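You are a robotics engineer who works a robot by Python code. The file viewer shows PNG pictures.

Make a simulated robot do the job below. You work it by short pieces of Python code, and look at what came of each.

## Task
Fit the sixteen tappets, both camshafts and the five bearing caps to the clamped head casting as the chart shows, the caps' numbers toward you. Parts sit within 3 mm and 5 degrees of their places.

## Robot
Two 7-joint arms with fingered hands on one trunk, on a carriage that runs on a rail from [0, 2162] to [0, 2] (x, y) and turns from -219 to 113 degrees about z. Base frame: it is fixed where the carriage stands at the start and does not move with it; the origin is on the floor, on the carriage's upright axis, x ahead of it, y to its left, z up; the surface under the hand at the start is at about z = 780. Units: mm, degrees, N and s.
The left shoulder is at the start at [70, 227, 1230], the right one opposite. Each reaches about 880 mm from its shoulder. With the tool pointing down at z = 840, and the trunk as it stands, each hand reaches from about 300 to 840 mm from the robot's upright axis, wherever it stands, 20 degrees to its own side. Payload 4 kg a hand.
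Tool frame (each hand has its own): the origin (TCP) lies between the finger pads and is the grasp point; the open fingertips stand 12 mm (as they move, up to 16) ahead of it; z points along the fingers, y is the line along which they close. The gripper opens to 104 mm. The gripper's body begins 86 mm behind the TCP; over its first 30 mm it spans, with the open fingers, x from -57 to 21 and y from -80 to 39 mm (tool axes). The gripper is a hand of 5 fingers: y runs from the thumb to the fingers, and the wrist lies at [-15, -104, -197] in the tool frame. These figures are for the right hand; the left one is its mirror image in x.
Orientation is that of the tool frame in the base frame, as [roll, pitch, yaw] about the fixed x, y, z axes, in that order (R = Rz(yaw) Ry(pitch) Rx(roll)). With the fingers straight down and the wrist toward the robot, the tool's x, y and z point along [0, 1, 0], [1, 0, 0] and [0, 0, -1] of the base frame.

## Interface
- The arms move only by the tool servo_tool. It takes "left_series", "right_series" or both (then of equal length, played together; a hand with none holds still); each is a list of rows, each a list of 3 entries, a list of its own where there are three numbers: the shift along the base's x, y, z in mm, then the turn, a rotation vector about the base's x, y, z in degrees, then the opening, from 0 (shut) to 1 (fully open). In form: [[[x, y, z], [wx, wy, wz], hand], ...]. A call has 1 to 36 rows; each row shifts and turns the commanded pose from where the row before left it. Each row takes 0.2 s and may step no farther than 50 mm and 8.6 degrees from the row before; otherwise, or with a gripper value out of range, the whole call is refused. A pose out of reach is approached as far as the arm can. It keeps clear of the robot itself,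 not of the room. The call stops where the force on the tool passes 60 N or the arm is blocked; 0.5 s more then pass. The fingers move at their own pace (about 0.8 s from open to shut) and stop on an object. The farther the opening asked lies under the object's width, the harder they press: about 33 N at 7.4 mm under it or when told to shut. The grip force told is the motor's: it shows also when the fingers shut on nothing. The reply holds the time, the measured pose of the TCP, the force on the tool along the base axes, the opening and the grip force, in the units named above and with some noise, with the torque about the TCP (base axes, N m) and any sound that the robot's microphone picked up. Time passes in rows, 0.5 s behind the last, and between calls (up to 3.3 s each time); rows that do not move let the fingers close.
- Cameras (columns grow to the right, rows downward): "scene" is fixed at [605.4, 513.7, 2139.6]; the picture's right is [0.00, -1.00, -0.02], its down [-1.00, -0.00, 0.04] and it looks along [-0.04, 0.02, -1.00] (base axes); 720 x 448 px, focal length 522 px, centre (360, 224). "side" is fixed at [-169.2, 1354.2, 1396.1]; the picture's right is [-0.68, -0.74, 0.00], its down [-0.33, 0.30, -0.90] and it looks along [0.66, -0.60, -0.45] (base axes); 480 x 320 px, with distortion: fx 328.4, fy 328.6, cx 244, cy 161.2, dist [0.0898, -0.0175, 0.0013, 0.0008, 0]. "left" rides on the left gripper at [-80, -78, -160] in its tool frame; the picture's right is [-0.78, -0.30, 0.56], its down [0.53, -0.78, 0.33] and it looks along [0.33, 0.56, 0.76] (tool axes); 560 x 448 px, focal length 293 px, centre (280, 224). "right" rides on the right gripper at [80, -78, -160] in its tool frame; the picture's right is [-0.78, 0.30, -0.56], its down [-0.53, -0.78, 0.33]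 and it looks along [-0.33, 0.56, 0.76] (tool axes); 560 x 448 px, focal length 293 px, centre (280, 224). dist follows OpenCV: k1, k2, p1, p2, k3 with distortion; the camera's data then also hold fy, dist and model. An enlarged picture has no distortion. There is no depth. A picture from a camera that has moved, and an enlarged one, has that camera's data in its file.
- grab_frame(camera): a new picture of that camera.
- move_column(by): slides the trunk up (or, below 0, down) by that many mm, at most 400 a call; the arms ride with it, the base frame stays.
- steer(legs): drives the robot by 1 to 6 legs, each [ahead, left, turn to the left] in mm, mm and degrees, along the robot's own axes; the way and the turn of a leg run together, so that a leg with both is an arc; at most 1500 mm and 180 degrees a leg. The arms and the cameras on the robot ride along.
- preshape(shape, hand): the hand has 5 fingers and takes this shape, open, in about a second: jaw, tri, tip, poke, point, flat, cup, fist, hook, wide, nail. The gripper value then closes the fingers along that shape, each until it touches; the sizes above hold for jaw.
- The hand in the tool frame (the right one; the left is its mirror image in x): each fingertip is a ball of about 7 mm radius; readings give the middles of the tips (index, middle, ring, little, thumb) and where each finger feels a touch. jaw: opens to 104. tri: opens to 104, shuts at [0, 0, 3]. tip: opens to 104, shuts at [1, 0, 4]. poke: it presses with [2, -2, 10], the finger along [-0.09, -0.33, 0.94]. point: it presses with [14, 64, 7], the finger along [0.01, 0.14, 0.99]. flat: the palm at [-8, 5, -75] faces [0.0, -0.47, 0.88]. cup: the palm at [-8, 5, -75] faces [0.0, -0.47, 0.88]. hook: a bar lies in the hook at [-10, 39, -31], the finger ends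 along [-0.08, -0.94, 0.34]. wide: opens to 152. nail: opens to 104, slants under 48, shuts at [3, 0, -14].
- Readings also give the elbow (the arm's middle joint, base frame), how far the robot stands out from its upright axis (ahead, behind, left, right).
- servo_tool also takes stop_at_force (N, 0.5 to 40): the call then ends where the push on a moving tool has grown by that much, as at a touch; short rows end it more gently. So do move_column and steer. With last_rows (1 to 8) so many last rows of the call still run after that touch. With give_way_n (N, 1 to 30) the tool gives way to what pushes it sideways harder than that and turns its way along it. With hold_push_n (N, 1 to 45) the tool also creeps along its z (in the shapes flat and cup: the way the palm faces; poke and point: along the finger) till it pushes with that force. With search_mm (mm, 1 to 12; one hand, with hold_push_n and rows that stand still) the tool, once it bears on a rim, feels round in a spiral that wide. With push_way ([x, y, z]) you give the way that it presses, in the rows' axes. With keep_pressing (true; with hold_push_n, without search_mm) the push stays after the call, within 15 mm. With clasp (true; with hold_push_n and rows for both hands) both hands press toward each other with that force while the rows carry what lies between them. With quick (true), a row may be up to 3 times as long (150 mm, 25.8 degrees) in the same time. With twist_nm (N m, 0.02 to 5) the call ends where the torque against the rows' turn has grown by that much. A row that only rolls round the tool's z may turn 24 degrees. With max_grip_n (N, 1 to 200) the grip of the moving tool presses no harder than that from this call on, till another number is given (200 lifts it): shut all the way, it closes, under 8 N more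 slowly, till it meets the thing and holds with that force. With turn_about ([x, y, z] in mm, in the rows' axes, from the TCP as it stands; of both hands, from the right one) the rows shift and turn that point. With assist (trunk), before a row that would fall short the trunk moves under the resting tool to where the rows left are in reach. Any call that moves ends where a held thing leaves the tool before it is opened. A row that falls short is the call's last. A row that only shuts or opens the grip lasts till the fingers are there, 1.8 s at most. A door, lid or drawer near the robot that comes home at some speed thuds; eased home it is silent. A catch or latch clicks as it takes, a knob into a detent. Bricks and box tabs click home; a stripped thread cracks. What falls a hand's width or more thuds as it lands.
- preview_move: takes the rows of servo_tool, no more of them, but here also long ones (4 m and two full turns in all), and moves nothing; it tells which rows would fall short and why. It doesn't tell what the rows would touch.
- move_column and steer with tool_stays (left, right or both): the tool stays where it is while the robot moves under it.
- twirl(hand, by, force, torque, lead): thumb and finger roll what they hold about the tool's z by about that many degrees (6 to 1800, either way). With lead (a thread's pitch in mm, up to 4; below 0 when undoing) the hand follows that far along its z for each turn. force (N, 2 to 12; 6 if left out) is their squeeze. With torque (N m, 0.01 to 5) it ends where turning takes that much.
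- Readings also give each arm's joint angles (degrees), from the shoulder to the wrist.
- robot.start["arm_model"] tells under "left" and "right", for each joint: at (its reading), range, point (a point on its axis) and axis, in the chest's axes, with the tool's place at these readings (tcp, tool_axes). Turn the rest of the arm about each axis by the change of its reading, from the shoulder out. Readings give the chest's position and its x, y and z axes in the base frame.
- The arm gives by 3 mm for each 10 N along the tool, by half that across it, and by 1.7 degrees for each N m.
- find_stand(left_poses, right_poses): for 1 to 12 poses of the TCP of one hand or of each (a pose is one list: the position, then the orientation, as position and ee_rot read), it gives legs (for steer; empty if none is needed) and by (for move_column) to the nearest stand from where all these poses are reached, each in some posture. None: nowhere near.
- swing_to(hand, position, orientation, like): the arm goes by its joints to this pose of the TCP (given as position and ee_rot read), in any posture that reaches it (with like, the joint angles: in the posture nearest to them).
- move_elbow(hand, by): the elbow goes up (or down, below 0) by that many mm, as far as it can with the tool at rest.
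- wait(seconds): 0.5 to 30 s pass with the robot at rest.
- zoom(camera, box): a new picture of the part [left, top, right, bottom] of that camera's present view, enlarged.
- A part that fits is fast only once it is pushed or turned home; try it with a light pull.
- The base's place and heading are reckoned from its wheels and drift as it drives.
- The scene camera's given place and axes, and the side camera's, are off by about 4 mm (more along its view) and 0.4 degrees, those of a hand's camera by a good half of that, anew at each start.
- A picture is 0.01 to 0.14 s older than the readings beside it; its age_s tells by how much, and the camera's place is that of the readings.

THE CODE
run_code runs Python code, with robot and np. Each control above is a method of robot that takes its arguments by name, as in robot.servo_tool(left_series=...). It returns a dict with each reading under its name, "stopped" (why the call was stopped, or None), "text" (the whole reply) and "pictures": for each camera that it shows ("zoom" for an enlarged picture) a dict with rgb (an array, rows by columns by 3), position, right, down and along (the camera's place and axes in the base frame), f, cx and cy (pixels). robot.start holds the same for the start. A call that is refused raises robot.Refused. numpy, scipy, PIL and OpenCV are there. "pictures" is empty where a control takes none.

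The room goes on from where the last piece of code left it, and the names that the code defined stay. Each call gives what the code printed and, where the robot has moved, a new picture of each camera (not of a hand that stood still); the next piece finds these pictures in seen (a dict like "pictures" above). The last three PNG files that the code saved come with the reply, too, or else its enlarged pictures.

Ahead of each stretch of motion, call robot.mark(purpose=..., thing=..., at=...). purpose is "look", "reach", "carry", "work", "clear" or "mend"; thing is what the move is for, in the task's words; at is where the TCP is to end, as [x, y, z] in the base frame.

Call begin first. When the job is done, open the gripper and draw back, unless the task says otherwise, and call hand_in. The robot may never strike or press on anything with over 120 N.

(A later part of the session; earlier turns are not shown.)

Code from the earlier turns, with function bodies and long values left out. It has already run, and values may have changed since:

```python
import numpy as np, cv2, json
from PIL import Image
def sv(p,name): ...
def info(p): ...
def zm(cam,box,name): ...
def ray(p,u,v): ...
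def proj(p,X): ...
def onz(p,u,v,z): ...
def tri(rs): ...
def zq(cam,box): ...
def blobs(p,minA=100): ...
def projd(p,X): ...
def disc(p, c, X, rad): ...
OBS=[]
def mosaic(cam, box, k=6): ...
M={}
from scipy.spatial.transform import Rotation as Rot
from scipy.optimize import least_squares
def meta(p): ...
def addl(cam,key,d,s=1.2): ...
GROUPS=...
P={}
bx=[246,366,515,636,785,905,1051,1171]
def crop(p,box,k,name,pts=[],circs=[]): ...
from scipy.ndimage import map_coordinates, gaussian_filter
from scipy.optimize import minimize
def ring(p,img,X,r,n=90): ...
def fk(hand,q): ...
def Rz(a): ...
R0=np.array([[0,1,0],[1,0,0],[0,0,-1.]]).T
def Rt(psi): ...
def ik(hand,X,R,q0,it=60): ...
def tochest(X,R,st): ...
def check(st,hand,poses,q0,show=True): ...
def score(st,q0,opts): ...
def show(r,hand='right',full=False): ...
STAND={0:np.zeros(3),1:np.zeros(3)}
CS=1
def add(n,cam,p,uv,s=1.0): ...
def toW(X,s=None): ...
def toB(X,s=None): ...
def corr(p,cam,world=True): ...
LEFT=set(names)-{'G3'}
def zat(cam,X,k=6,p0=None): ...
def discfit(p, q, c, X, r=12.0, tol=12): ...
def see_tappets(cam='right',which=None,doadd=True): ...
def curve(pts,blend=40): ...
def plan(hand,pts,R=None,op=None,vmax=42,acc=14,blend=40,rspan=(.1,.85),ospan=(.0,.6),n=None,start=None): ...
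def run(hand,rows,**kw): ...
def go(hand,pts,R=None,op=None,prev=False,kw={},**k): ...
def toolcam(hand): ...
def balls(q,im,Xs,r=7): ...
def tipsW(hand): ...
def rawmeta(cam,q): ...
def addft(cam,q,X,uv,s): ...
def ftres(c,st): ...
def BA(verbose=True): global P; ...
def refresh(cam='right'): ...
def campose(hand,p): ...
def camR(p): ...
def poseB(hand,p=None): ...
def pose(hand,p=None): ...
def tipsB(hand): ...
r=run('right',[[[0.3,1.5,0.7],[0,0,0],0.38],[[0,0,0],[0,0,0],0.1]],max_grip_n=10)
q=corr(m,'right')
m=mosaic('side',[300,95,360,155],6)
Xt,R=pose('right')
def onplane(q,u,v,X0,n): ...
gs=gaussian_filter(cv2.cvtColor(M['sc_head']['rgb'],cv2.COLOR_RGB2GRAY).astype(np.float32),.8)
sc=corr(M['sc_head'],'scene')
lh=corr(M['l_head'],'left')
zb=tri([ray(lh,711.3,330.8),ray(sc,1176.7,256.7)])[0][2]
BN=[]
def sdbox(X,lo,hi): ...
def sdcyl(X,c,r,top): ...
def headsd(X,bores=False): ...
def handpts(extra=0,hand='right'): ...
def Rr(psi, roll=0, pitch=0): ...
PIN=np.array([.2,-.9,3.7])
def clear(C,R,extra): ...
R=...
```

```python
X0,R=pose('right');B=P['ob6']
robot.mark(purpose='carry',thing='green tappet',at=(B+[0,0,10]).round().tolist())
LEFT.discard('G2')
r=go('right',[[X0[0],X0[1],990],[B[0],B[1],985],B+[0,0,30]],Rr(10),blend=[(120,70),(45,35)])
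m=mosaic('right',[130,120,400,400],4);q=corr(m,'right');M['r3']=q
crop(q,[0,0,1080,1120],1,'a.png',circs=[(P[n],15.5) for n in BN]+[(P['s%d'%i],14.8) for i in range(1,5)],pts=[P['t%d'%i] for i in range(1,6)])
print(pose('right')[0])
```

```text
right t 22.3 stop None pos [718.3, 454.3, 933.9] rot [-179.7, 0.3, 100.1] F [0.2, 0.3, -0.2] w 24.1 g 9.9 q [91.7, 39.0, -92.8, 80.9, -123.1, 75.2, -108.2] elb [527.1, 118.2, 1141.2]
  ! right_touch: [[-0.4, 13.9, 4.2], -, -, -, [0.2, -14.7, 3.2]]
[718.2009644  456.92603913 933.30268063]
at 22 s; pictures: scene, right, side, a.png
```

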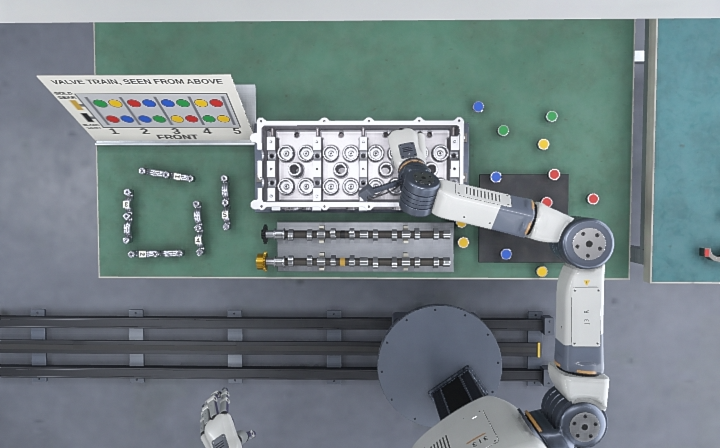

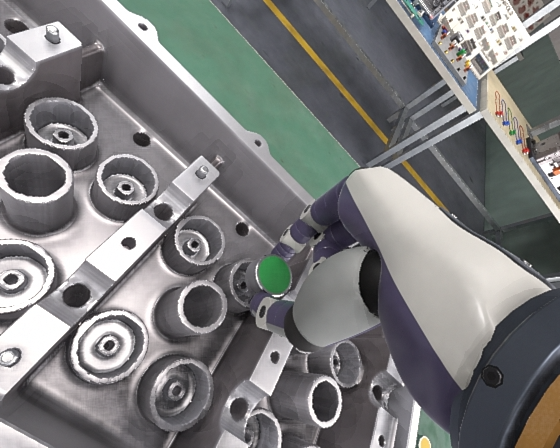

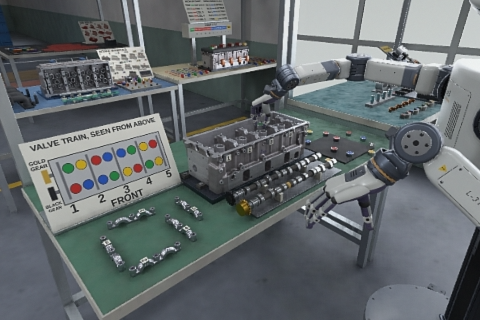

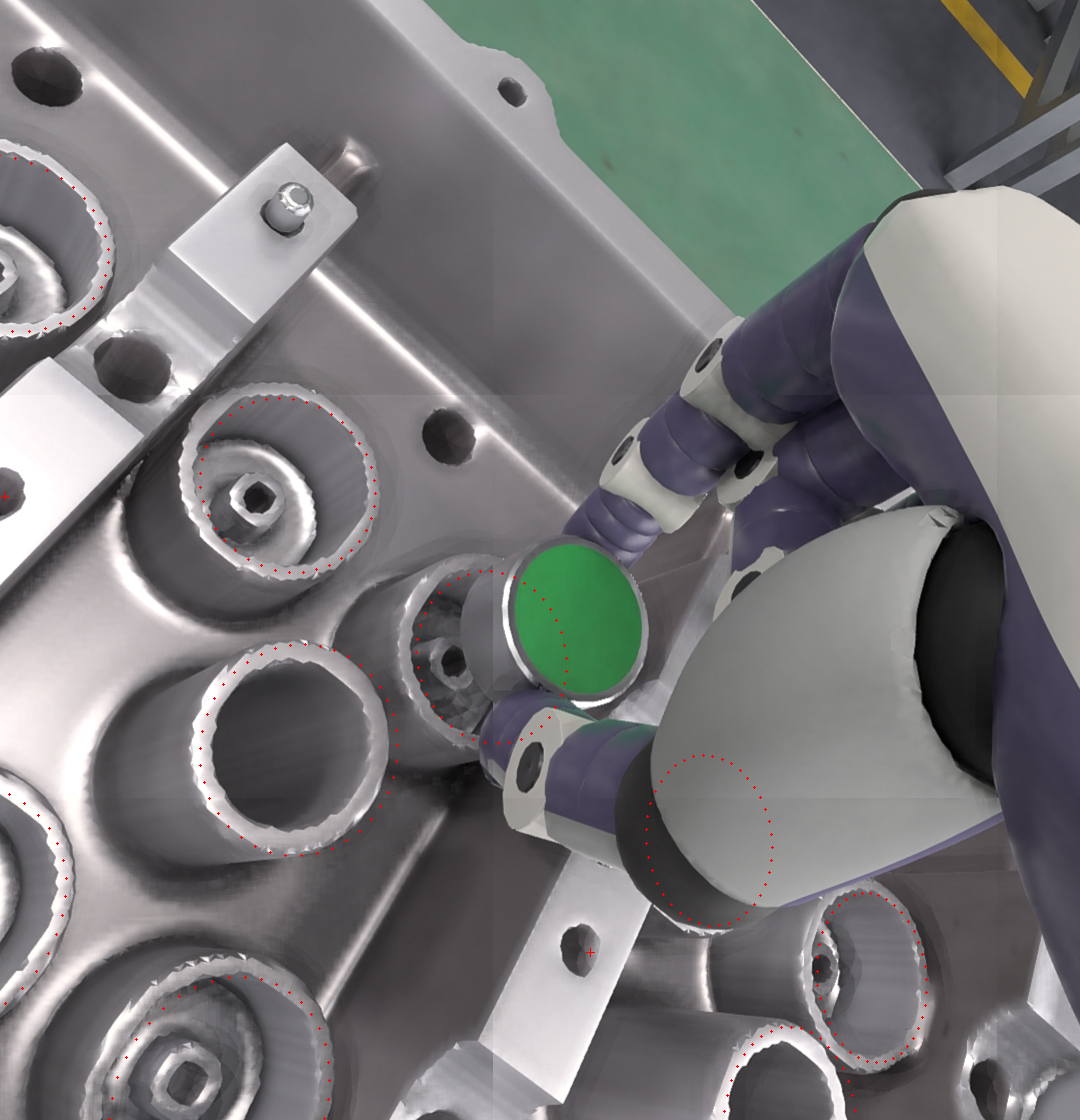

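```python
def head_edges():
    E=[] # point, normal(xy), weight
    def circ(c,r,n):
        a=np.linspace(0,2*np.pi,n,endpoint=False);N=np.stack([np.cos(a),np.sin(a),0*a],1);E.append(np.hstack([c+r*N,N]))
    def line(a,b,N,n): E.append(np.hstack([np.linspace(a,b,n),np.tile(N,(n,1))]))
    for n in BN: circ(P[n],RB[0],48);circ(P[n],RB[1],48)
    for i in range(1,5): circ(P['s%d'%i],RB[2],40);circ(P['s%d'%i],RB[3],40)
    for i in range(1,6):
        c=P['t%d'%i];circ(c,RB[4],20)
        for s in(-1,1):
            line(c+[-17,s*RB[5],0],c+[17,s*RB[5],0],[0,1,0],16);line(c+[46,s*RB[5],0],c+[72,s*RB[5],0],[0,1,0],12);line(c+[-46,s*RB[5],0],c+[-70,s*RB[5],0],[0,1,0],12)
            line(c+[s*RB[6],-7,0],c+[s*RB[6],7,0],[1,0,0],10);line(c+[s*RB[7],-7,0],c+[s*RB[7],7,0],[1,0,0],10)
    for a in 'bf':
        for i in range(1,6): circ(P['r%s%d'%(a,i)],RB[8],20)
    return np.vstack(E)
RB=[15.4,17.6,11.6,14.6,3.3,8.7,19,44,2.9]
HM=np.array([(235,300),(240,250),(300,190),(350,160),(400,160),(560,280),(560,448),(440,448),(385,360),(300,370),(240,350)],np.float32)
def visible(q,X):
    o=q['position'];ok=np.ones(len(X),bool)
    for h in(3,6,10,14,18,23,29,35):
        Y=X+(o-X)*(h/(o[2]-X[:,2]))[:,None];D=headsd(Y);ok&=np.min(list(D.values()),0)>.3
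    return ok
def locate(q,k,box,hand='right',rng=3.0,name=None,mask=None,fitR=False):
    g=gaussian_filter(np.log(cv2.cvtColor(q['rgb'],cv2.COLOR_RGB2GRAY).astype(np.float32)+40),1.3);gy,gx=np.gradient(g)
    def prep():
        E=head_edges();X,N=E[:,:3],E[:,3:];front=(X-q['position'])@q['along']>30;U=proj(q,X);H,W=g.shape
        u1=U/k+box[:2];hm=HM.copy() if mask is None else np.array(mask,np.float32)
        if hand=='left' and mask is None: hm[:,0]=560-hm[:,0]
        ok=front&(U[:,0]>25)&(U[:,0]<W-25)&(U[:,1]>25)&(U[:,1]<H-25)&np.array([cv2.pointPolygonTest(hm,(float(a),float(b)),False)<0 for a,b in u1])&visible(q,X)
        return ok
    ok=prep()
    def mk():
        E=head_edges()[ok];X,N=E[:,:3],E[:,3:];Tn=np.cross(N,[0,0,1]);t=proj(q,X+.1*Tn)-proj(q,X);t/=np.linalg.norm(t,axis=1)[:,None];return X,np.stack([-t[:,1],t[:,0]],1)
    X,n=mk()
    def sc_(d,X=X,n=n):
        U=proj(q,X+d)-.5;a=map_coordinates(gx,[U[:,1],U[:,0]],order=1)*n[:,0]+map_coordinates(gy,[U[:,1],U[:,0]],order=1)*n[:,1]
        return np.tanh(np.abs(a)/.05).mean()
    gr=np.arange(-rng,rng+.01,.5);c=sorted(((sc_(np.array([a,b,z])),a,b,z) for a in gr for b in gr for z in(-2,-1,0,1,2)),reverse=True)
    best=None
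    for c0 in c[:4]:
        x0=np.array(c0[1:]);s=minimize(lambda d:-sc_(d),x0,method='Nelder-Mead',options=dict(initial_simplex=np.vstack([x0,x0+.4*np.eye(3)]),xatol=.02,fatol=1e-4))
        if best is None or s.fun<best.fun:best=s
    d=best.x
    if fitR:
        for it in range(2):
            for i in range(len(RB)):
                r0=RB[i];o=[]
                for dr in np.arange(-.8,.81,.1): RB[i]=r0+dr;o.append((sc_(d,*mk()),RB[i]))
                RB[i]=round(max(o)[1],2)
            X,n=mk();d=minimize(lambda d:-sc_(d,X,n),d,method='Nelder-Mead',options=dict(initial_simplex=np.vstack([d,d+.3*np.eye(3)]))).x
        print('RB',RB)
    print('head offset',d.round(2),'score',round(-best.fun,3),'median',round(np.median([a[0] for a in c]),3),'n',len(X))
    if name:
        im=q['rgb'].copy()
        for u in proj(q,X+d): cv2.circle(im,(int(u[0]),int(u[1])),1,(255,0,0),-1)
        Image.fromarray(im).save(name)
    return d
def held(hand,c,rad=11.95,guess=(0.5,-.5,-.8),Rrel=None,pic=None):
    # colour disc of the held tappet -> centre and normal in the tool frame
    box=[215,230,327,320] if hand=='right' else [233,230,345,320]
    p=zq(hand,box);q=corr(p,hand);Xt,R=pose(hand,p)
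    hsv=cv2.cvtColor(cv2.GaussianBlur(p['rgb'],(3,3),0),cv2.COLOR_RGB2HSV).astype(int);H,S,V=hsv[...,0],hsv[...,1],hsv[...,2]
    hm={'R':(H<10)|(H>168),'Y':(H>14)&(H<34),'G':(H>52)&(H<78),'B':(H>102)&(H<120)}[c]
    u0=proj(q,Xt+R@np.array(guess)).astype(int);s0=np.median(S[u0[1]-15:u0[1]+15,u0[0]-15:u0[0]+15])
    m=cv2.morphologyEx((hm&(S>s0*.62)&(V>50)).astype(np.uint8),cv2.MORPH_OPEN,np.ones((5,5),np.uint8));n,l=cv2.connectedComponents(m)
    if l[u0[1],u0[0]]==0: print('NO DISC');sv(p,'held.png');return None
    ct=max(cv2.findContours((l==l[u0[1],u0[0]]).astype(np.uint8),cv2.RETR_EXTERNAL,cv2.CHAIN_APPROX_NONE)[0],key=len)[:,0]+.5
    D=np.array([ray(q,*u)[1] for u in ct]);o=q['position']
    def f(x):
        C=Xt+R@x[:3];N=np.array([x[3],x[4],1.]);N/=np.linalg.norm(N);Y=o+D*(((C-o)@N)/(D@N))[:,None];return np.linalg.norm(Y-C,axis=1)-(rad-.07)
    s=least_squares(f,np.r_[guess,0,0],loss='cauchy',f_scale=.1);x=s.x
    print('held: tool',x[:3].round(2),'tilt deg',np.degrees(x[3:]).round(1),'rms',np.sqrt((s.fun**2).mean()).round(3))
    return x
BOX=np.array([0,60,400,448]);m=mosaic('right',BOX,3);q=corr(m,'right')
d=locate(q,3,BOX,name='a.png',fitR=True)
h=held('right','G')
```

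```text
RB [np.float64(15.4), np.float64(17.6), np.float64(11.7), np.float64(14.7), np.float64(3.4), np.float64(8.6), np.float64(18.9), np.float64(44.1), np.float64(2.7)]
head offset [-0.15  1.37 -0.42] score 0.862 median 0.418 n 1056
held: tool [ 2.34 -0.41 -3.4 ] tilt deg [0.9 0.5] rms 0.046
at 22 s; pictures: a.png
```

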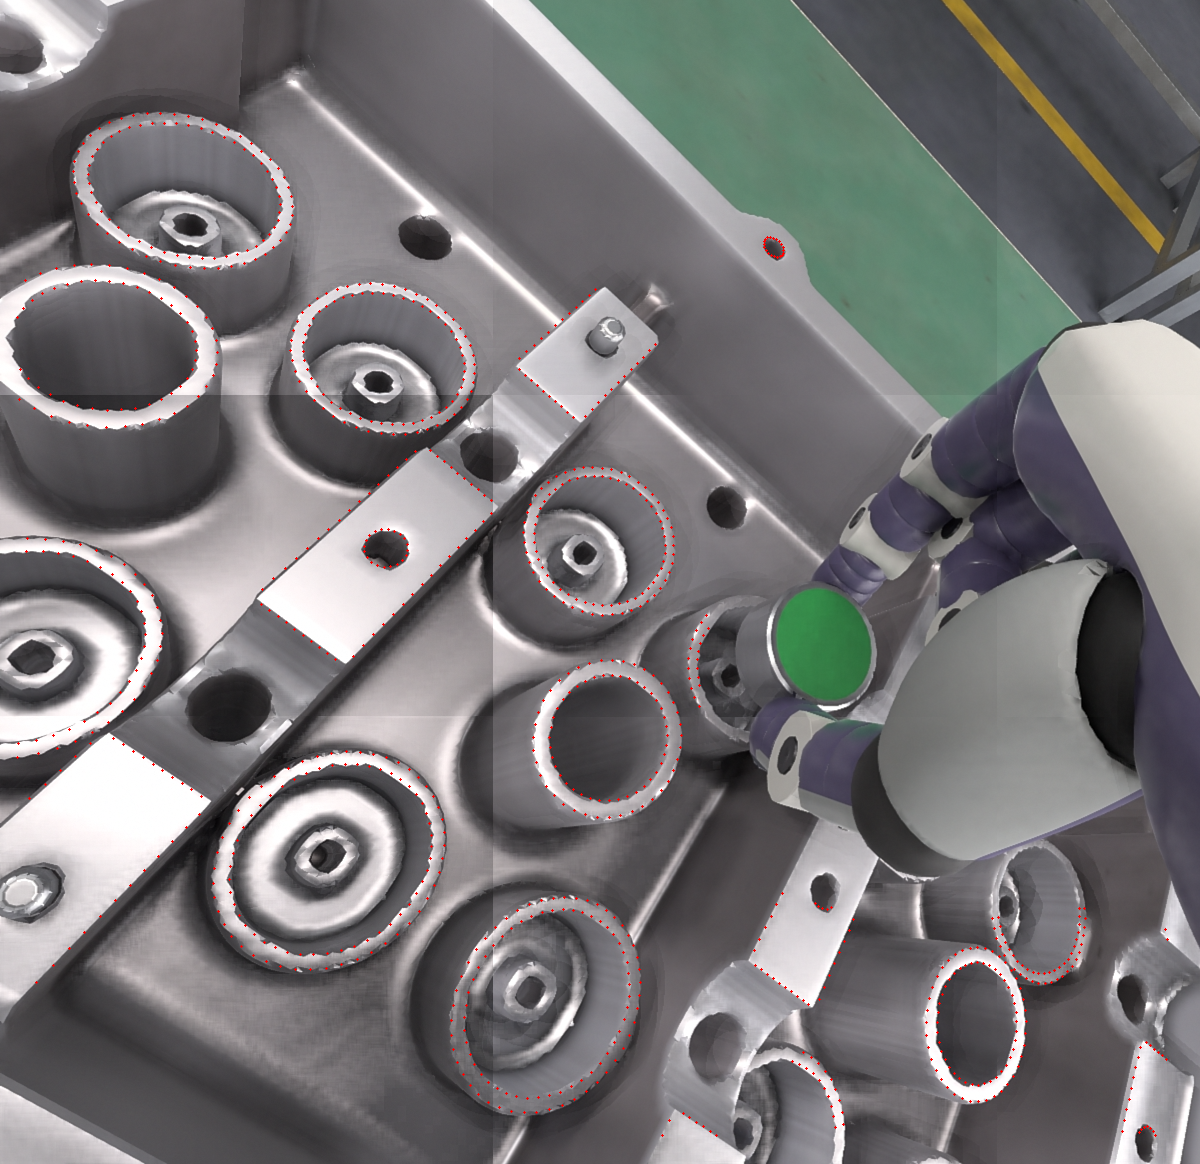

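```python
def discedge(p,c,u0):
    im=cv2.GaussianBlur(p['rgb'].astype(np.float32),(0,0),.8);r,g,b=im[...,0],im[...,1],im[...,2]
    ch={'R':r-(g+b)/2,'G':g-(r+b)/2,'B':b-(r+g)/2,'Y':(r+g)/2-b}[c]
    u0=np.array(u0).astype(int);s0=np.median(ch[u0[1]-8:u0[1]+8,u0[0]-8:u0[0]+8])
    if s0<25: return None
    m=cv2.morphologyEx((ch>s0*.6).astype(np.uint8),cv2.MORPH_OPEN,np.ones((7,7),np.uint8));n,l=cv2.connectedComponents(m)
    if l[u0[1],u0[0]]==0: return None
    ct=max(cv2.findContours((l==l[u0[1],u0[0]]).astype(np.uint8),cv2.RETR_EXTERNAL,cv2.CHAIN_APPROX_NONE)[0],key=len)[:,0].astype(float)
    ce=ct.mean(0);out=[];t=np.arange(-5,6.01,.25)
    for u in ct[::2]:
        n=(u-ce)/np.linalg.norm(u-ce);v=map_coordinates(ch,[u[1]+t*n[1],u[0]+t*n[0]],order=1);hi,lo=v[:6].mean(),v[-8:].mean()
        if hi-lo<.5*s0: continue
        k=np.argmax(v<(hi+lo)/2)
        if k==0: continue
        tt=t[k-1]+.25*(v[k-1]-(hi+lo)/2)/(v[k-1]-v[k]);out.append(u+tt*n+.5)
    return np.array(out)
def circ_on_z(q,ct,z):
    Y=np.array([onz(q,*u,z)[:2] for u in ct]);s=least_squares(lambda x:np.linalg.norm(Y-x[:2],axis=1)-x[2],np.r_[Y.mean(0),12],loss='cauchy',f_scale=.1);return s.x
rr=[]
for n,cam,p,uv,_ in OBS:
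    if cam in('right','left') and n!='G3':
        p['stand']=0;q=corr(p,cam);x=circ_on_z(q,discedge(p,n[0],uv),P[n][2]);rr.append(x[2]);print(n,cam,x[2].round(3),end='; ')
print(np.mean(rr))
RD=12.0
def fitdisc(q,ct,C0,rad,tiltprior=None):
    D=np.array([ray(q,*u)[1] for u in ct]);o=q['position']
    def f(x):
        C=x[:3];N=np.array([x[3],x[4],1.]);N/=np.linalg.norm(N);Y=o+D*(((C-o)@N)/(D@N))[:,None];return np.linalg.norm(Y-C,axis=1)-rad
    s=least_squares(f,np.r_[C0,0,0],loss='cauchy',f_scale=.1);return s.x,np.sqrt((s.fun**2).mean())
def held(hand,c,guess=(0.5,-.5,-.8)):
    box=[215,230,327,320] if hand=='right' else [233,230,345,320]
    p=zq(hand,box);q=corr(p,hand);Xt,R=pose(hand,p);C0=Xt+R@np.array(guess)
    ct=discedge(p,c,proj(q,C0))
    if ct is None: print('NO DISC');sv(p,'held.png');return None
    x,rms=fitdisc(q,ct,C0,RD);t=R.T@(x[:3]-Xt)
    print('held: tool',t.round(2),'world tilt deg',np.degrees(x[3:]).round(1),'rms',rms.round(3));return t,x[3:]
h=held('right','G')
q2=M['r2'];print(fitdisc(q2,discedge(q2,'G',(371,426)),P['G2'],RD),P['G2'])
q2=M['r1'];print(fitdisc(q2,discedge(q2,'G',(274,500)),P['G2'],RD),P['G2'])
```

```text
R0 left 12.119; R0 right 12.12; R1 right 11.992; R2 left 12.096; R2 right 12.048; R3 left 12.123; Y0 left 12.132; Y0 right 12.126; Y1 left 12.075; Y2 left 12.03; G0 left 12.061; G0 right 12.083; G1 left 12.084; G1 right 12.082; G2 left 12.114; G2 right 12.043; B0 left 12.198; B0 right 12.082; B1 left 12.182; B1 right 12.067; B2 right 12.112; B3 left 12.088; 12.093511962708396
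held: tool [ 2.04 -0.13 -2.84] world tilt deg [0.7 0.8] rms 0.023
(array([6.26912966e+02, 1.41046996e+02, 8.03954233e+02, 4.83584085e-03,
       3.92923150e-03]), np.float64(0.022330920965840693)) [627.34233279 140.45012011 802.08739139]
(array([ 6.28729048e+02,  1.41573645e+02,  8.03878345e+02, -7.95122247e-04,
       -1.21107221e-03]), np.float64(0.02202355256971661)) [627.34233279 140.45012011 802.08739139]
at 22 s; pictures: 330_zoom.png
```

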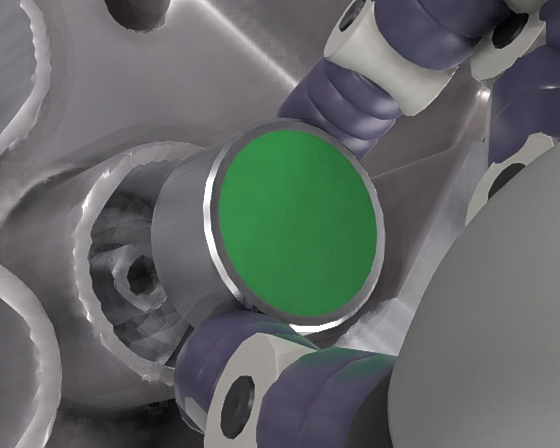

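```python
RD=12.08
t,tl_=held('right','G')
X0,R=pose('right');C=X0+R@t;B=P['ob6']+d
tgt=X0+(B-C);tgt[2]=B[2]+9.6
print(X0.round(1),tgt.round(1))
D_=Rz(-STAND[CS][2])@(tgt-X0)
rows=[[[D_[0]*.6,D_[1]*.6,-5],[0,0,0],.1],[[D_[0]*.4,D_[1]*.4,-5],[0,0,0],.1]]+[[[0,0,(D_[2]+10)/4],[0,0,0],.1]]*4
r=run('right',json.loads(json.dumps(rows,default=float)),stop_at_force=3)
m=mosaic('right',BOX,3);q=corr(m,'right');d2=locate(q,3,BOX)
t2,_=held('right','G');X1,R1=pose('right');print('tappet top - bore',(X1+R1@t2-P['ob6']-d2).round(2))
sv(mosaic('right',[215,225,325,345],6),'a.png')
```

```text
held: tool [ 1.53  0.39 -1.82] world tilt deg [0.7 0.8] rms 0.023
[718.2 456.9 933.3] [718.3 456.7 913.3]
right t 24.2 stop stopped in row 6 (right hand): the force on the tool changed by as much as was asked; the commanded pose now lies on the row's line, as far along as the tool got pos [719.0, 457.2, 916.7] rot [-179.8, 0.3, 100.1] F [0.6, 0.3, 0.6] w 24.0 g 10.1 q [90.1, 38.8, -93.4, 80.6, -124.3, 73.8, -107.3] elb [527.2, 120.0, 1134.3]
  ! right_touch: [[0.3, 13.7, 3.8], -, -, -, [-0.1, -13.3, 2.3]]
head offset [-0.66  0.8   0.95] score 0.836 median 0.4 n 970
held: tool [ 1.19  0.44 -1.65] world tilt deg [0.6 0.4] rms 0.026
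tappet top - bore [ 0.4   0.71 13.99]
at 24 s; pictures: scene, right, side, a.png
```

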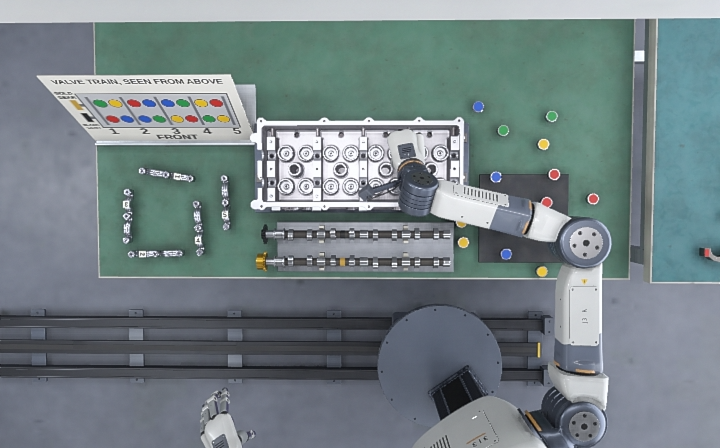

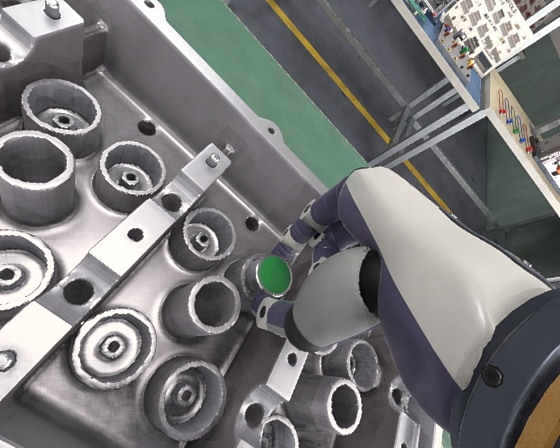

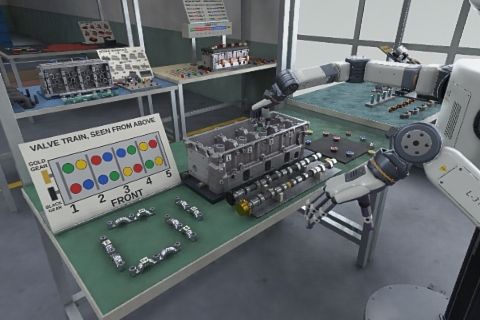

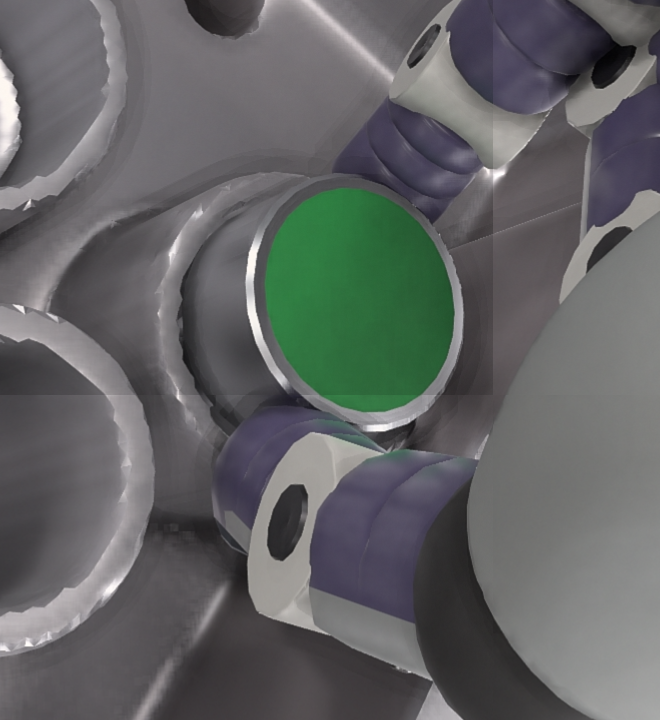

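```python
q2=M['r1'];x,_=fitdisc(q2,discedge(q2,'G',(274,500)),P['G2'],RD);C=x[:3]
im=q2['rgb'][380:640,120:380].astype(np.float32);im=np.clip((im/255)**.6*330-50,0,255).astype(np.uint8);qq=dict(q2);qq['rgb']=im;qq['cx']-=120;qq['cy']-=380
a=crop(qq,[0,0,260,260],3,None,circs=[(C-[0,0,.7],14),(C-[0,0,14],14)]);b=crop(qq,[0,0,260,260],3,None,circs=[(C-[0,0,16],14)])
Image.fromarray(np.hstack([a,b])).save('a.png')
s2=M['s2'];x=onz(s2,135/2.5,545/2.5,P['Y0'][2]);crop(s2,[20,190,250,350],5,'b.png',circs=[(P[n]-[0,0,k],14) for n in('Y0','R2','R3','B1') for k in(0,15)])
m=mosaic('right',[215,225,325,345],6);q=corr(m,'right');C=X1+R1@t2
crop(q,[120,130,520,530],2.5,'c.png',circs=[(C-[0,0,15],14),(P['ob6']+d2,15.4)])
```

```text
at 24 s; pictures: a.png, b.png, c.png
```

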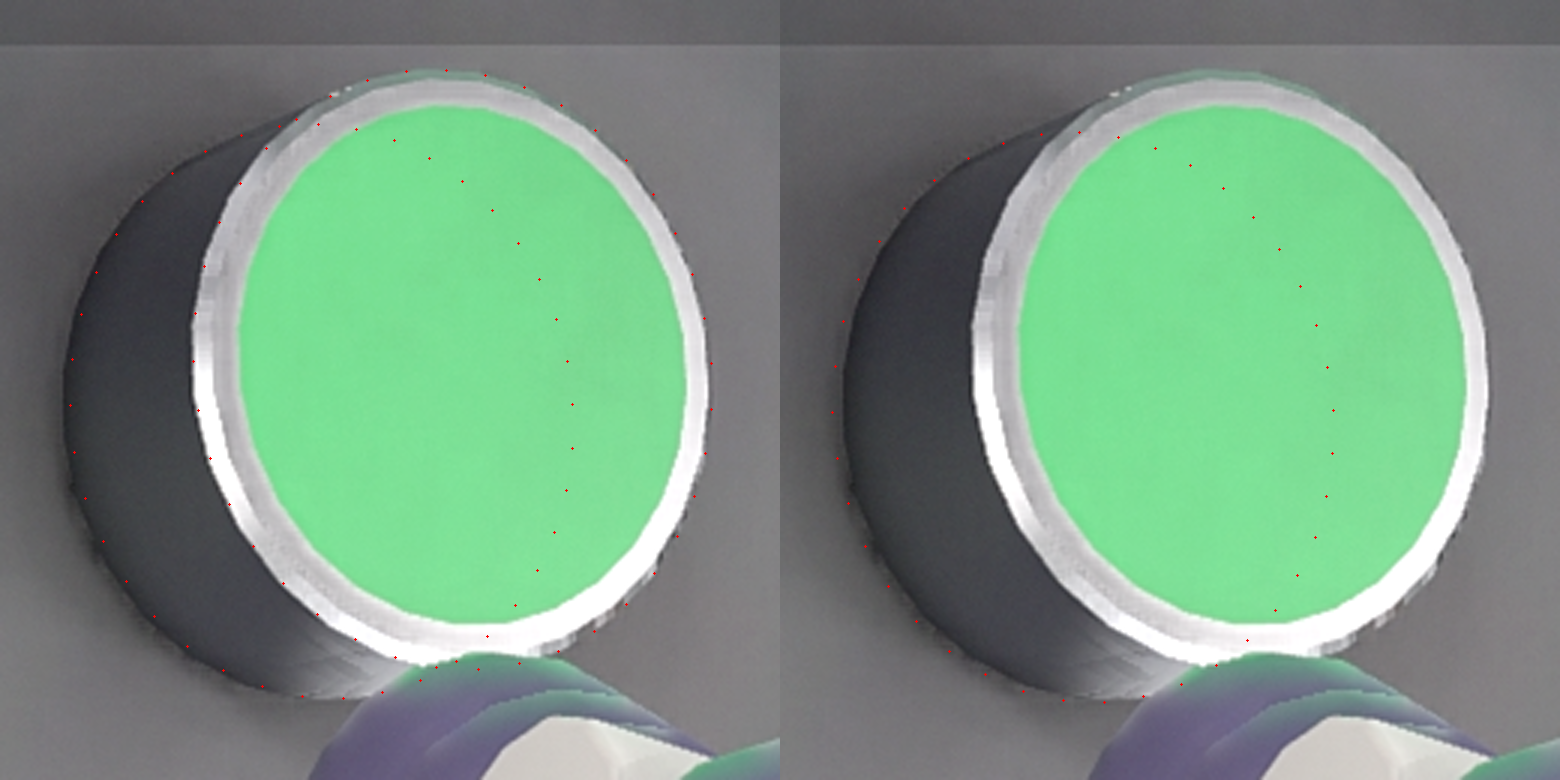

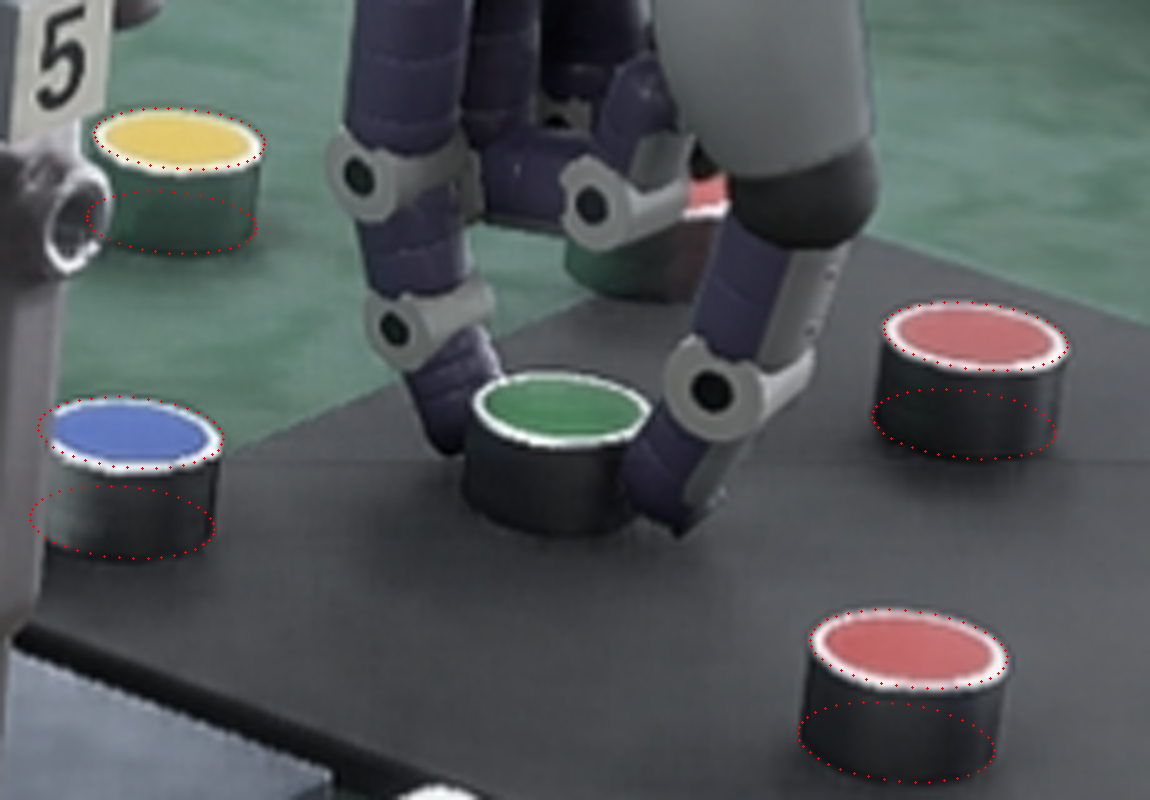

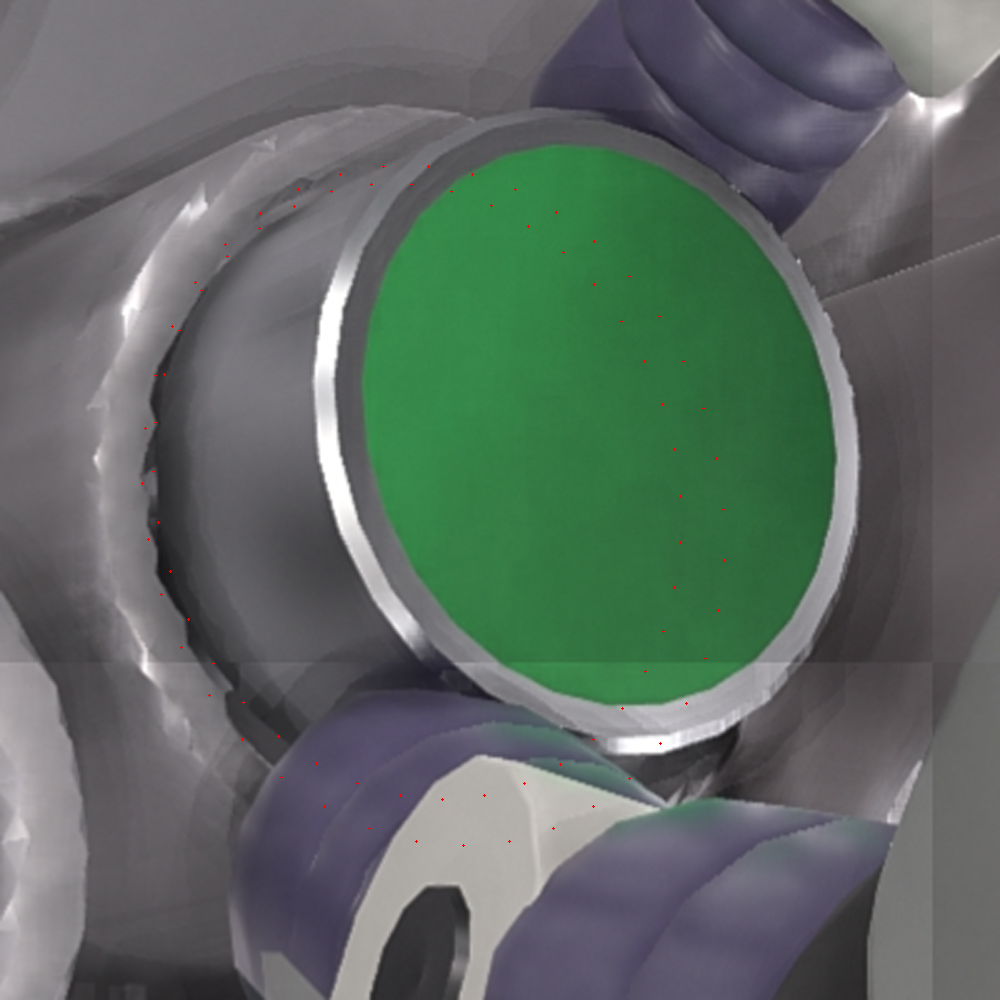

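```python
r=run('right',[[[-.4,-.7,-1.2],[0,0,0],.1],[[0,0,-1.2],[0,0,0],.1],[[0,0,-1.2],[0,0,0],.1]],stop_at_force=4)
m=mosaic('right',BOX,3);q=corr(m,'right');d2=locate(q,3,BOX)
t2,_=held('right','G');X1,R1=pose('right');e=X1+R1@t2-P['ob6']-d2;print('tappet top - bore',e.round(2))
if e[2]<13:
    robot.mark(purpose='clear',thing='green tappet',at=(P['ob6']+[0,0,10]).round().tolist())
    r=run('right',[[[0,0,0],[0,0,0],.31]])
    print('\n'.join(l for l in r['text'].split('\n') if not l.startswith('left')))
sv(mosaic('right',[215,225,325,345],6),'a.png')
```

```text
right t 25.6 stop stopped in row 3 (right hand): the force on the tool changed by as much as was asked; the commanded pose now lies on the row's line, as far along as the tool got pos [718.8, 455.7, 916.9] rot [179.9, 0.1, 100.0] F [1.2, -1.9, 1.8] w 23.1 g 9.8 q [90.1, 39.0, -93.4, 81.0, -124.7, 73.7, -106.9] elb [528.9, 116.6, 1135.2]
  ! right_touch: [[1.0, 15.5, 5.9], -, -, -, [-1.2, -14.4, 3.6]]
head offset [-0.32  0.42  0.62] score 0.836 median 0.402 n 966
held: tool [ 1.54  0.37 -1.38] world tilt deg [ 0.5 -0. ] rms 0.025
tappet top - bore [ 0.14  0.17 13.77]
at 26 s; pictures: scene, side, a.png
```

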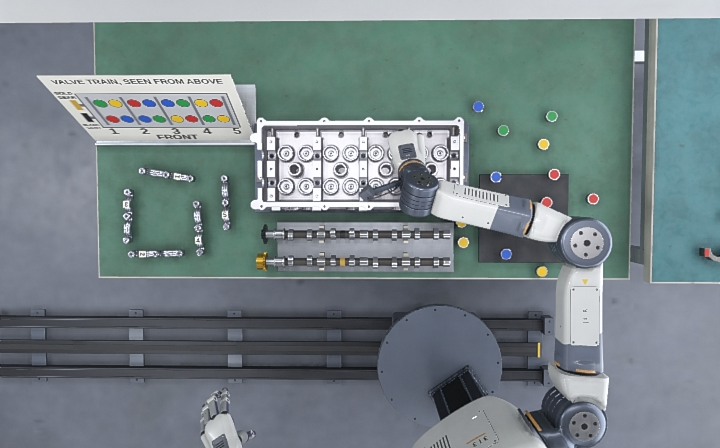

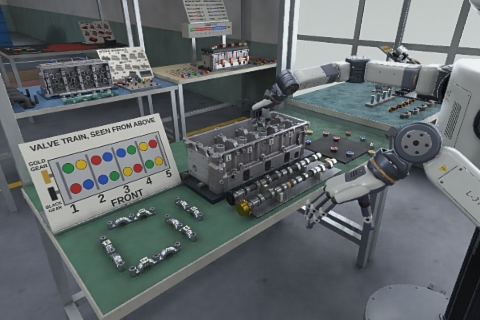

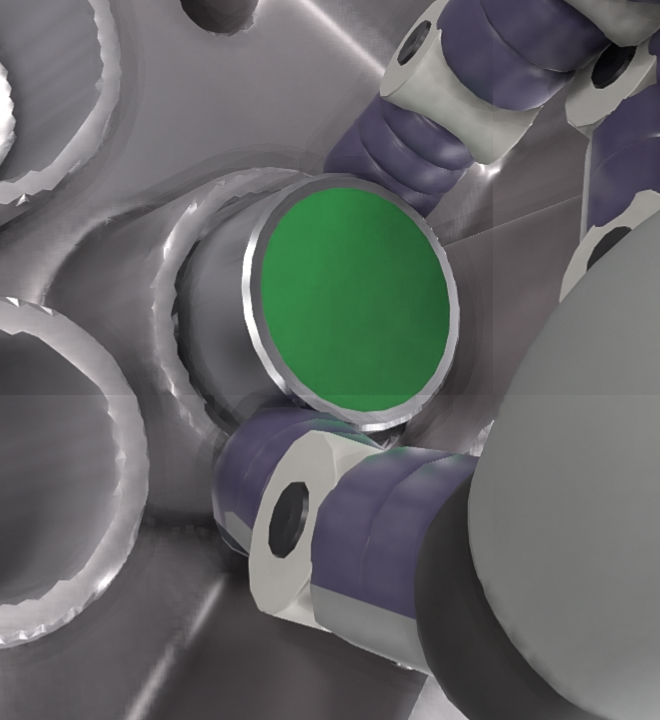

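```python
robot.mark(purpose='clear',thing='green tappet',at=(P['ob6']+[0,0,12]).round().tolist())
r=run('right',[[[0,0,0],[0,0,0],.31]])
print('\n'.join(l for l in r['text'].split('\n') if not l.startswith('left')))
m=mosaic('right',BOX,3);q=corr(m,'right');d2=locate(q,3,BOX)
m=mosaic('right',[205,225,325,345],6);sv(m,'a.png')
```

```text
right t 26.7 stop None pos [718.7, 456.1, 915.4] rot [-179.5, 0.0, 100.0] F [-0.4, 0.1, 0.3] w 31.9 g 0.2 q [90.1, 39.0, -93.3, 80.8, -124.1, 73.8, -107.2] elb [528.9, 116.6, 1135.2]
time: 26.7
right_position: [718.7, 456.1, 915.4]
right_ee_rot: [-179.5, 0.0, 100.0]
right_contact_force: [-0.4, 0.1, 0.3]
right_mean force: [0.35, -0.2, 1.32]
right_ft_torque: [-0.03, 0.01, 0.02]
right_grip_width: 31.9
right_grasp_force: 0.2
right_shape: tip
right_fingertips: [[1.2, 22.6, 4.8], [-9.0, -1.5, -58.1], [-25.7, -5.4, -65.3], [-36.9, -5.0, -69.9], [-1.0, -23.3, 2.9]]
right_joint angles: [90.1, 39.0, -93.3, 80.8, -124.1, 73.8, -107.2]
right_elbow: [528.9, 116.6, 1135.2]
right joints allow a turn about the tool's z of: [80.0, -40.0]
trunk travel left (down, up): [-628.0, 312.0]
robot x, y, heading: [0.9, 266.1, 34.7]
stands out: [1316.0, 380.0, 1807.0, 493.0]
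chest position: [0.3, 264.7, 1132.9]
chest axes: [[0.8194, 0.5732, 0.0], [-0.5732, 0.8194, 0.0001], [0.0, 0.0, 1.0]]
head offset [ 0.08  0.91 -0.52] score 0.837 median 0.4 n 962
at 27 s; pictures: scene, right, side, a.png
```

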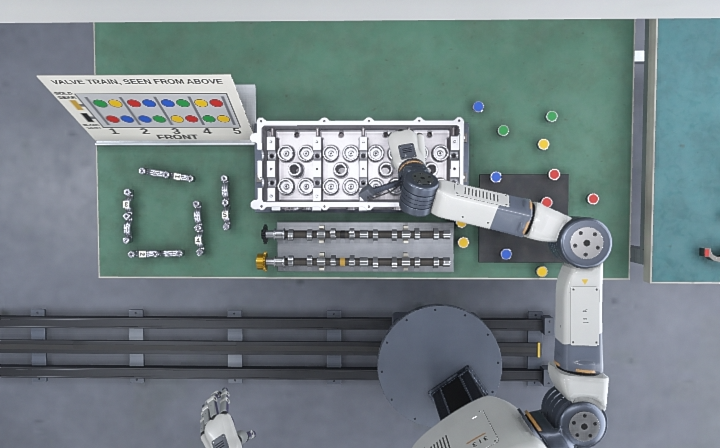

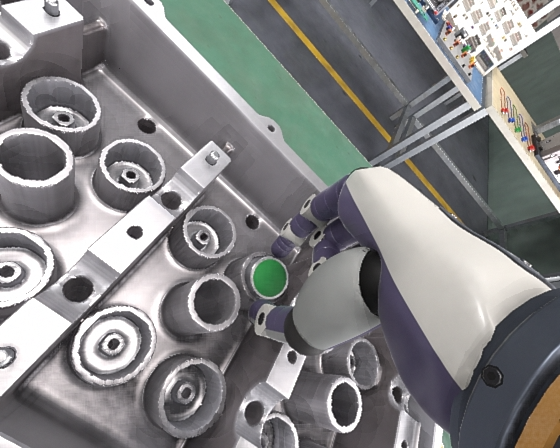

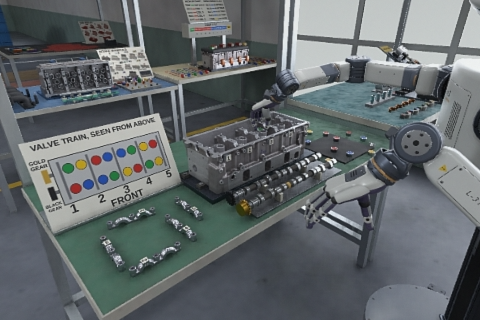

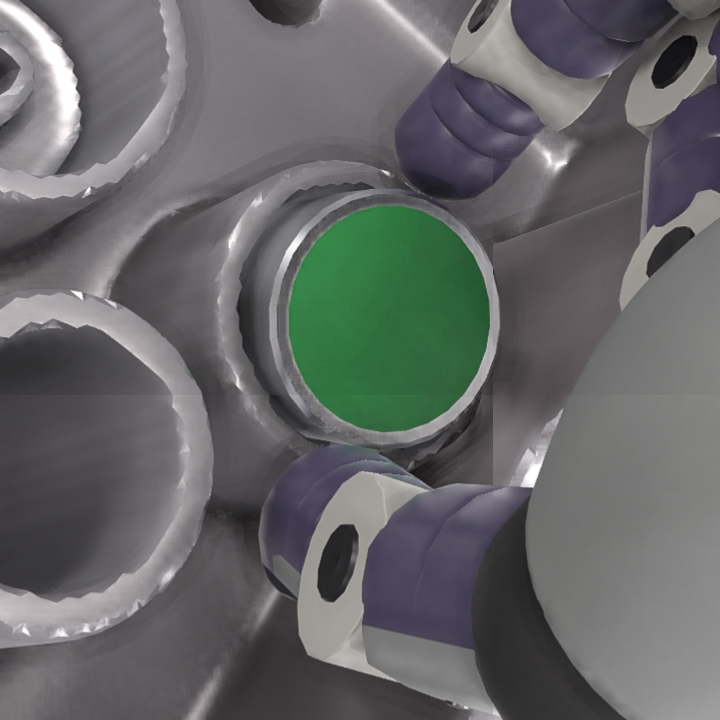

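```python
COL={'ob%d'%(i+1):c for i,c in enumerate('GYRBBGYR')};COL.update({'of%d'%(i+1):c for i,c in enumerate('RBBGYRGY')})
def seated(n,d,cam='right',h0=5):
    p=zat(cam,P[n]+[0,0,h0],4.5)
    if p is None: return
    q=corr(p,cam);ct=discedge(p,COL[n],proj(q,P[n]+d+[0,0,h0]))
    if ct is None or len(ct)<40: print(n,'not seen');return
    x,rms=fitdisc(q,ct,P[n]+[0,0,h0],RD);print(n,'top - rim',(x[:3]-P[n]-d).round(1),'tilt',np.degrees(x[3:]).round(1),'rms',rms.round(3));return x
seated('ob6',d2)
# depth of the floor and of the guide in an empty bore, from two views
sc=corr(M['sc_head'],'scene')
for n,uv,u2 in[('b5',(785,260),(257,498))]:
    print(tri([ray(sc,*uv),ray(M['r3'],u2[0]+9,u2[1]+4)]))
o_,d_=ray(M['r3'],257+9,498+4);B=P['ob5'];s=((B-o_)[:2]@d_[:2])/(d_[:2]@d_[:2]);print(o_+s*d_-B)
```

```text
ob6 top - rim [-2.1 -0.   8.9] tilt [-13.   -1.4] rms 0.022
(array([719.12173883, 504.76104564, 890.73963009]), [np.float64(0.03830881169009595), np.float64(0.03830881169042332)])
[  0.01904936   0.09729242 -12.3532169 ]
at 27 s; pictures: 394_zoom.png
```

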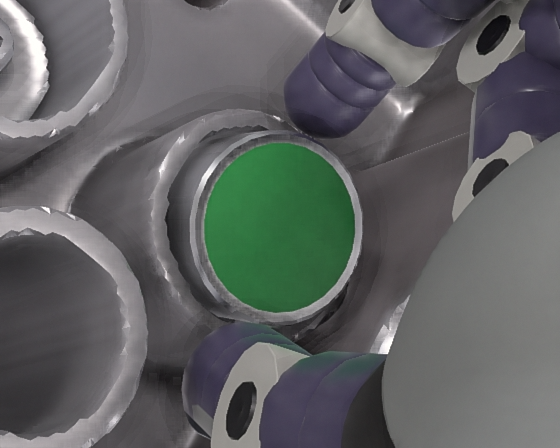

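```python
def rowsW(ds,op):
    A=Rz(-STAND[CS][2]);return [[(A@np.array(d,float)).round(3).tolist(),[0,0,0],float(op)] for d in ds]
robot.mark(purpose='mend',thing='green tappet',at=(P['ob6']+[-15,-3,16]).round().tolist())
u=np.array([np.cos(np.radians(10)),np.sin(np.radians(10)),0]);z=np.array([0,0,1.])
r=run('right',rowsW([z*8,z*8-2*u,-9*u+z,-4*u-z],.31))
r=run('right',rowsW([-z*3.2]*4,.31),stop_at_force=5)
m=mosaic('right',BOX,3);q=corr(m,'right');d2=locate(q,3,BOX)
seated('ob6',d2);print(pose('right')[0]-P['ob6']-d2)
sv(mosaic('right',[205,215,325,345],6),'a.png')
```

```text
right t 28.0 stop None pos [702.9, 453.0, 931.2] rot [-179.6, 0.0, 100.0] F [-0.1, 0.2, 0.0] w 31.8 g 0.0 q [91.6, 40.2, -92.8, 84.9, -123.7, 76.6, -105.7] elb [525.5, 108.3, 1138.9]
right t 29.2 stop None pos [704.5, 452.7, 921.7] rot [-179.7, 0.0, 100.0] F [-0.4, -0.4, 1.6] w 31.9 g 0.0 q [90.5, 40.2, -93.2, 84.5, -124.5, 75.5, -105.2] elb [528.5, 108.3, 1134.7]
  ! right_touch: [[3.0, 24.8, 12.6], -, -, -, -]
head offset [-2.51 -0.11 -0.11] score 0.846 median 0.393 n 998
ob6 top - rim [1.  0.3 3.4] tilt [ 1.6 -0.1] rms 1.276
[-14.45894849  -4.17240972  16.88722094]
at 29 s; pictures: scene, right, side, a.png
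```

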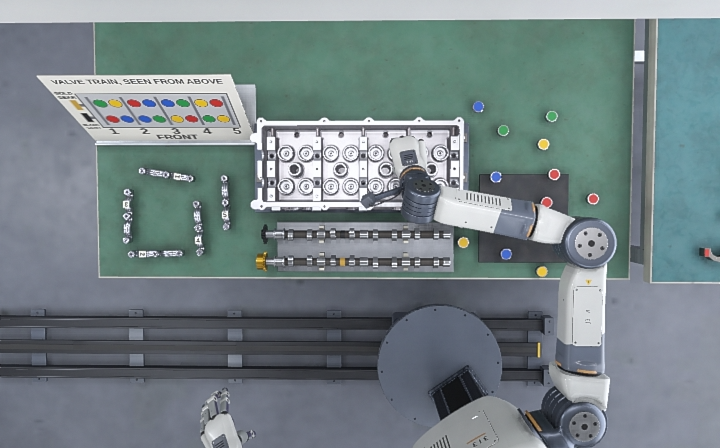

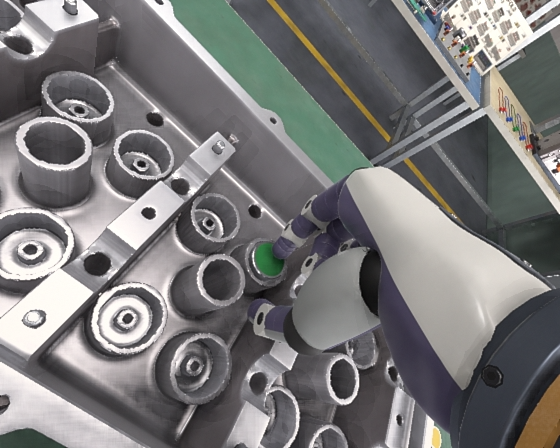

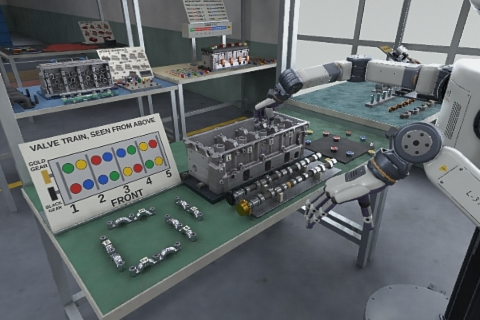

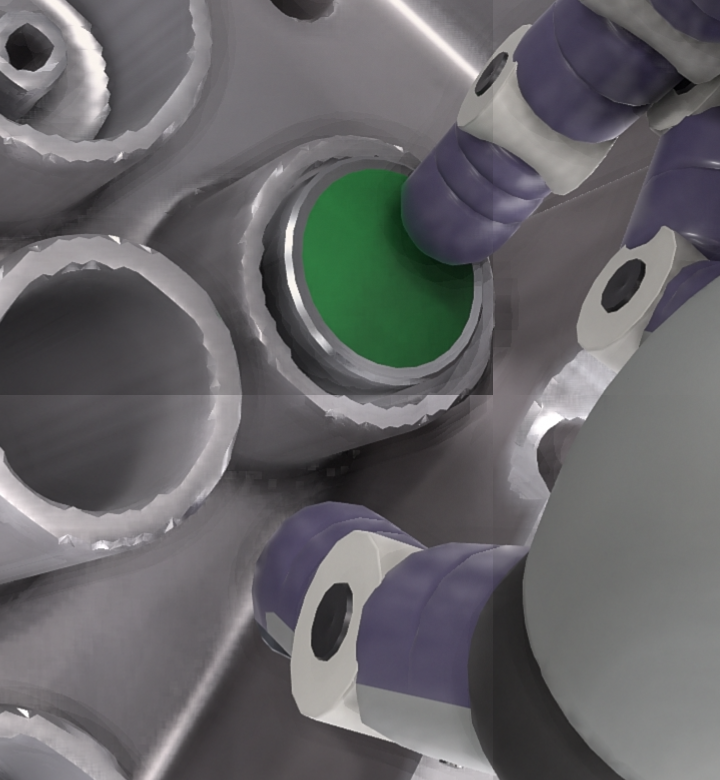

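```python
LEFT.add('G3');DONE={'ob6':'G2'}
PINc=np.array([.8,.2,3.7]);GD=3.6
EST={}  # best estimate of the true tool position (world)
EST['right']=pose('right')[0]-d2
def start(hand): return EST[hand],pose(hand)[1]
def to_pick(n,psi,roll=0,prev=False,zt=985,op=.42,pitch=0,via=None):
    R=Rr(psi,roll,pitch);G=P[n]-[0,0,GD]-R@PINc;X0,Rc=start('right')
    rows=plan('right',[[X0[0],X0[1],zt]]+(via or [])+[[G[0],G[1],zt],G+[0,0,7]],R,op,blend=[(35,45)]+[40]*len(via or [])+[(min(70,max(25,270-G[1])),120)],rspan=(.2,.8),ospan=(.25,.6),start=(X0,Rc))
    pv=robot.preview_move(right_series=rows)['text']
    if prev or 'fall' in pv and 'No row' not in pv and 'no row' not in pv: print(pv);return False
    robot.mark(purpose='reach',thing={'R':'red','G':'green','B':'blue','Y':'yellow'}[n[0]]+' tappet',at=G.round().tolist())
    r=run('right',rows);EST['right']=G+[0,0,7];return r['stopped'] is None
print(to_pick('R0',-10,prev=True))
```

```text
every row is in reach
right fingertips at the last pose, as now bent (base frame): [[695.0, 46.0, 803.0], [668.0, 43.0, 855.0], [662.0, 27.0, 864.0], [658.0, 16.0, 870.0], [649.0, 54.0, 805.0]]
False
at 29 s; pictures: scene, side
```

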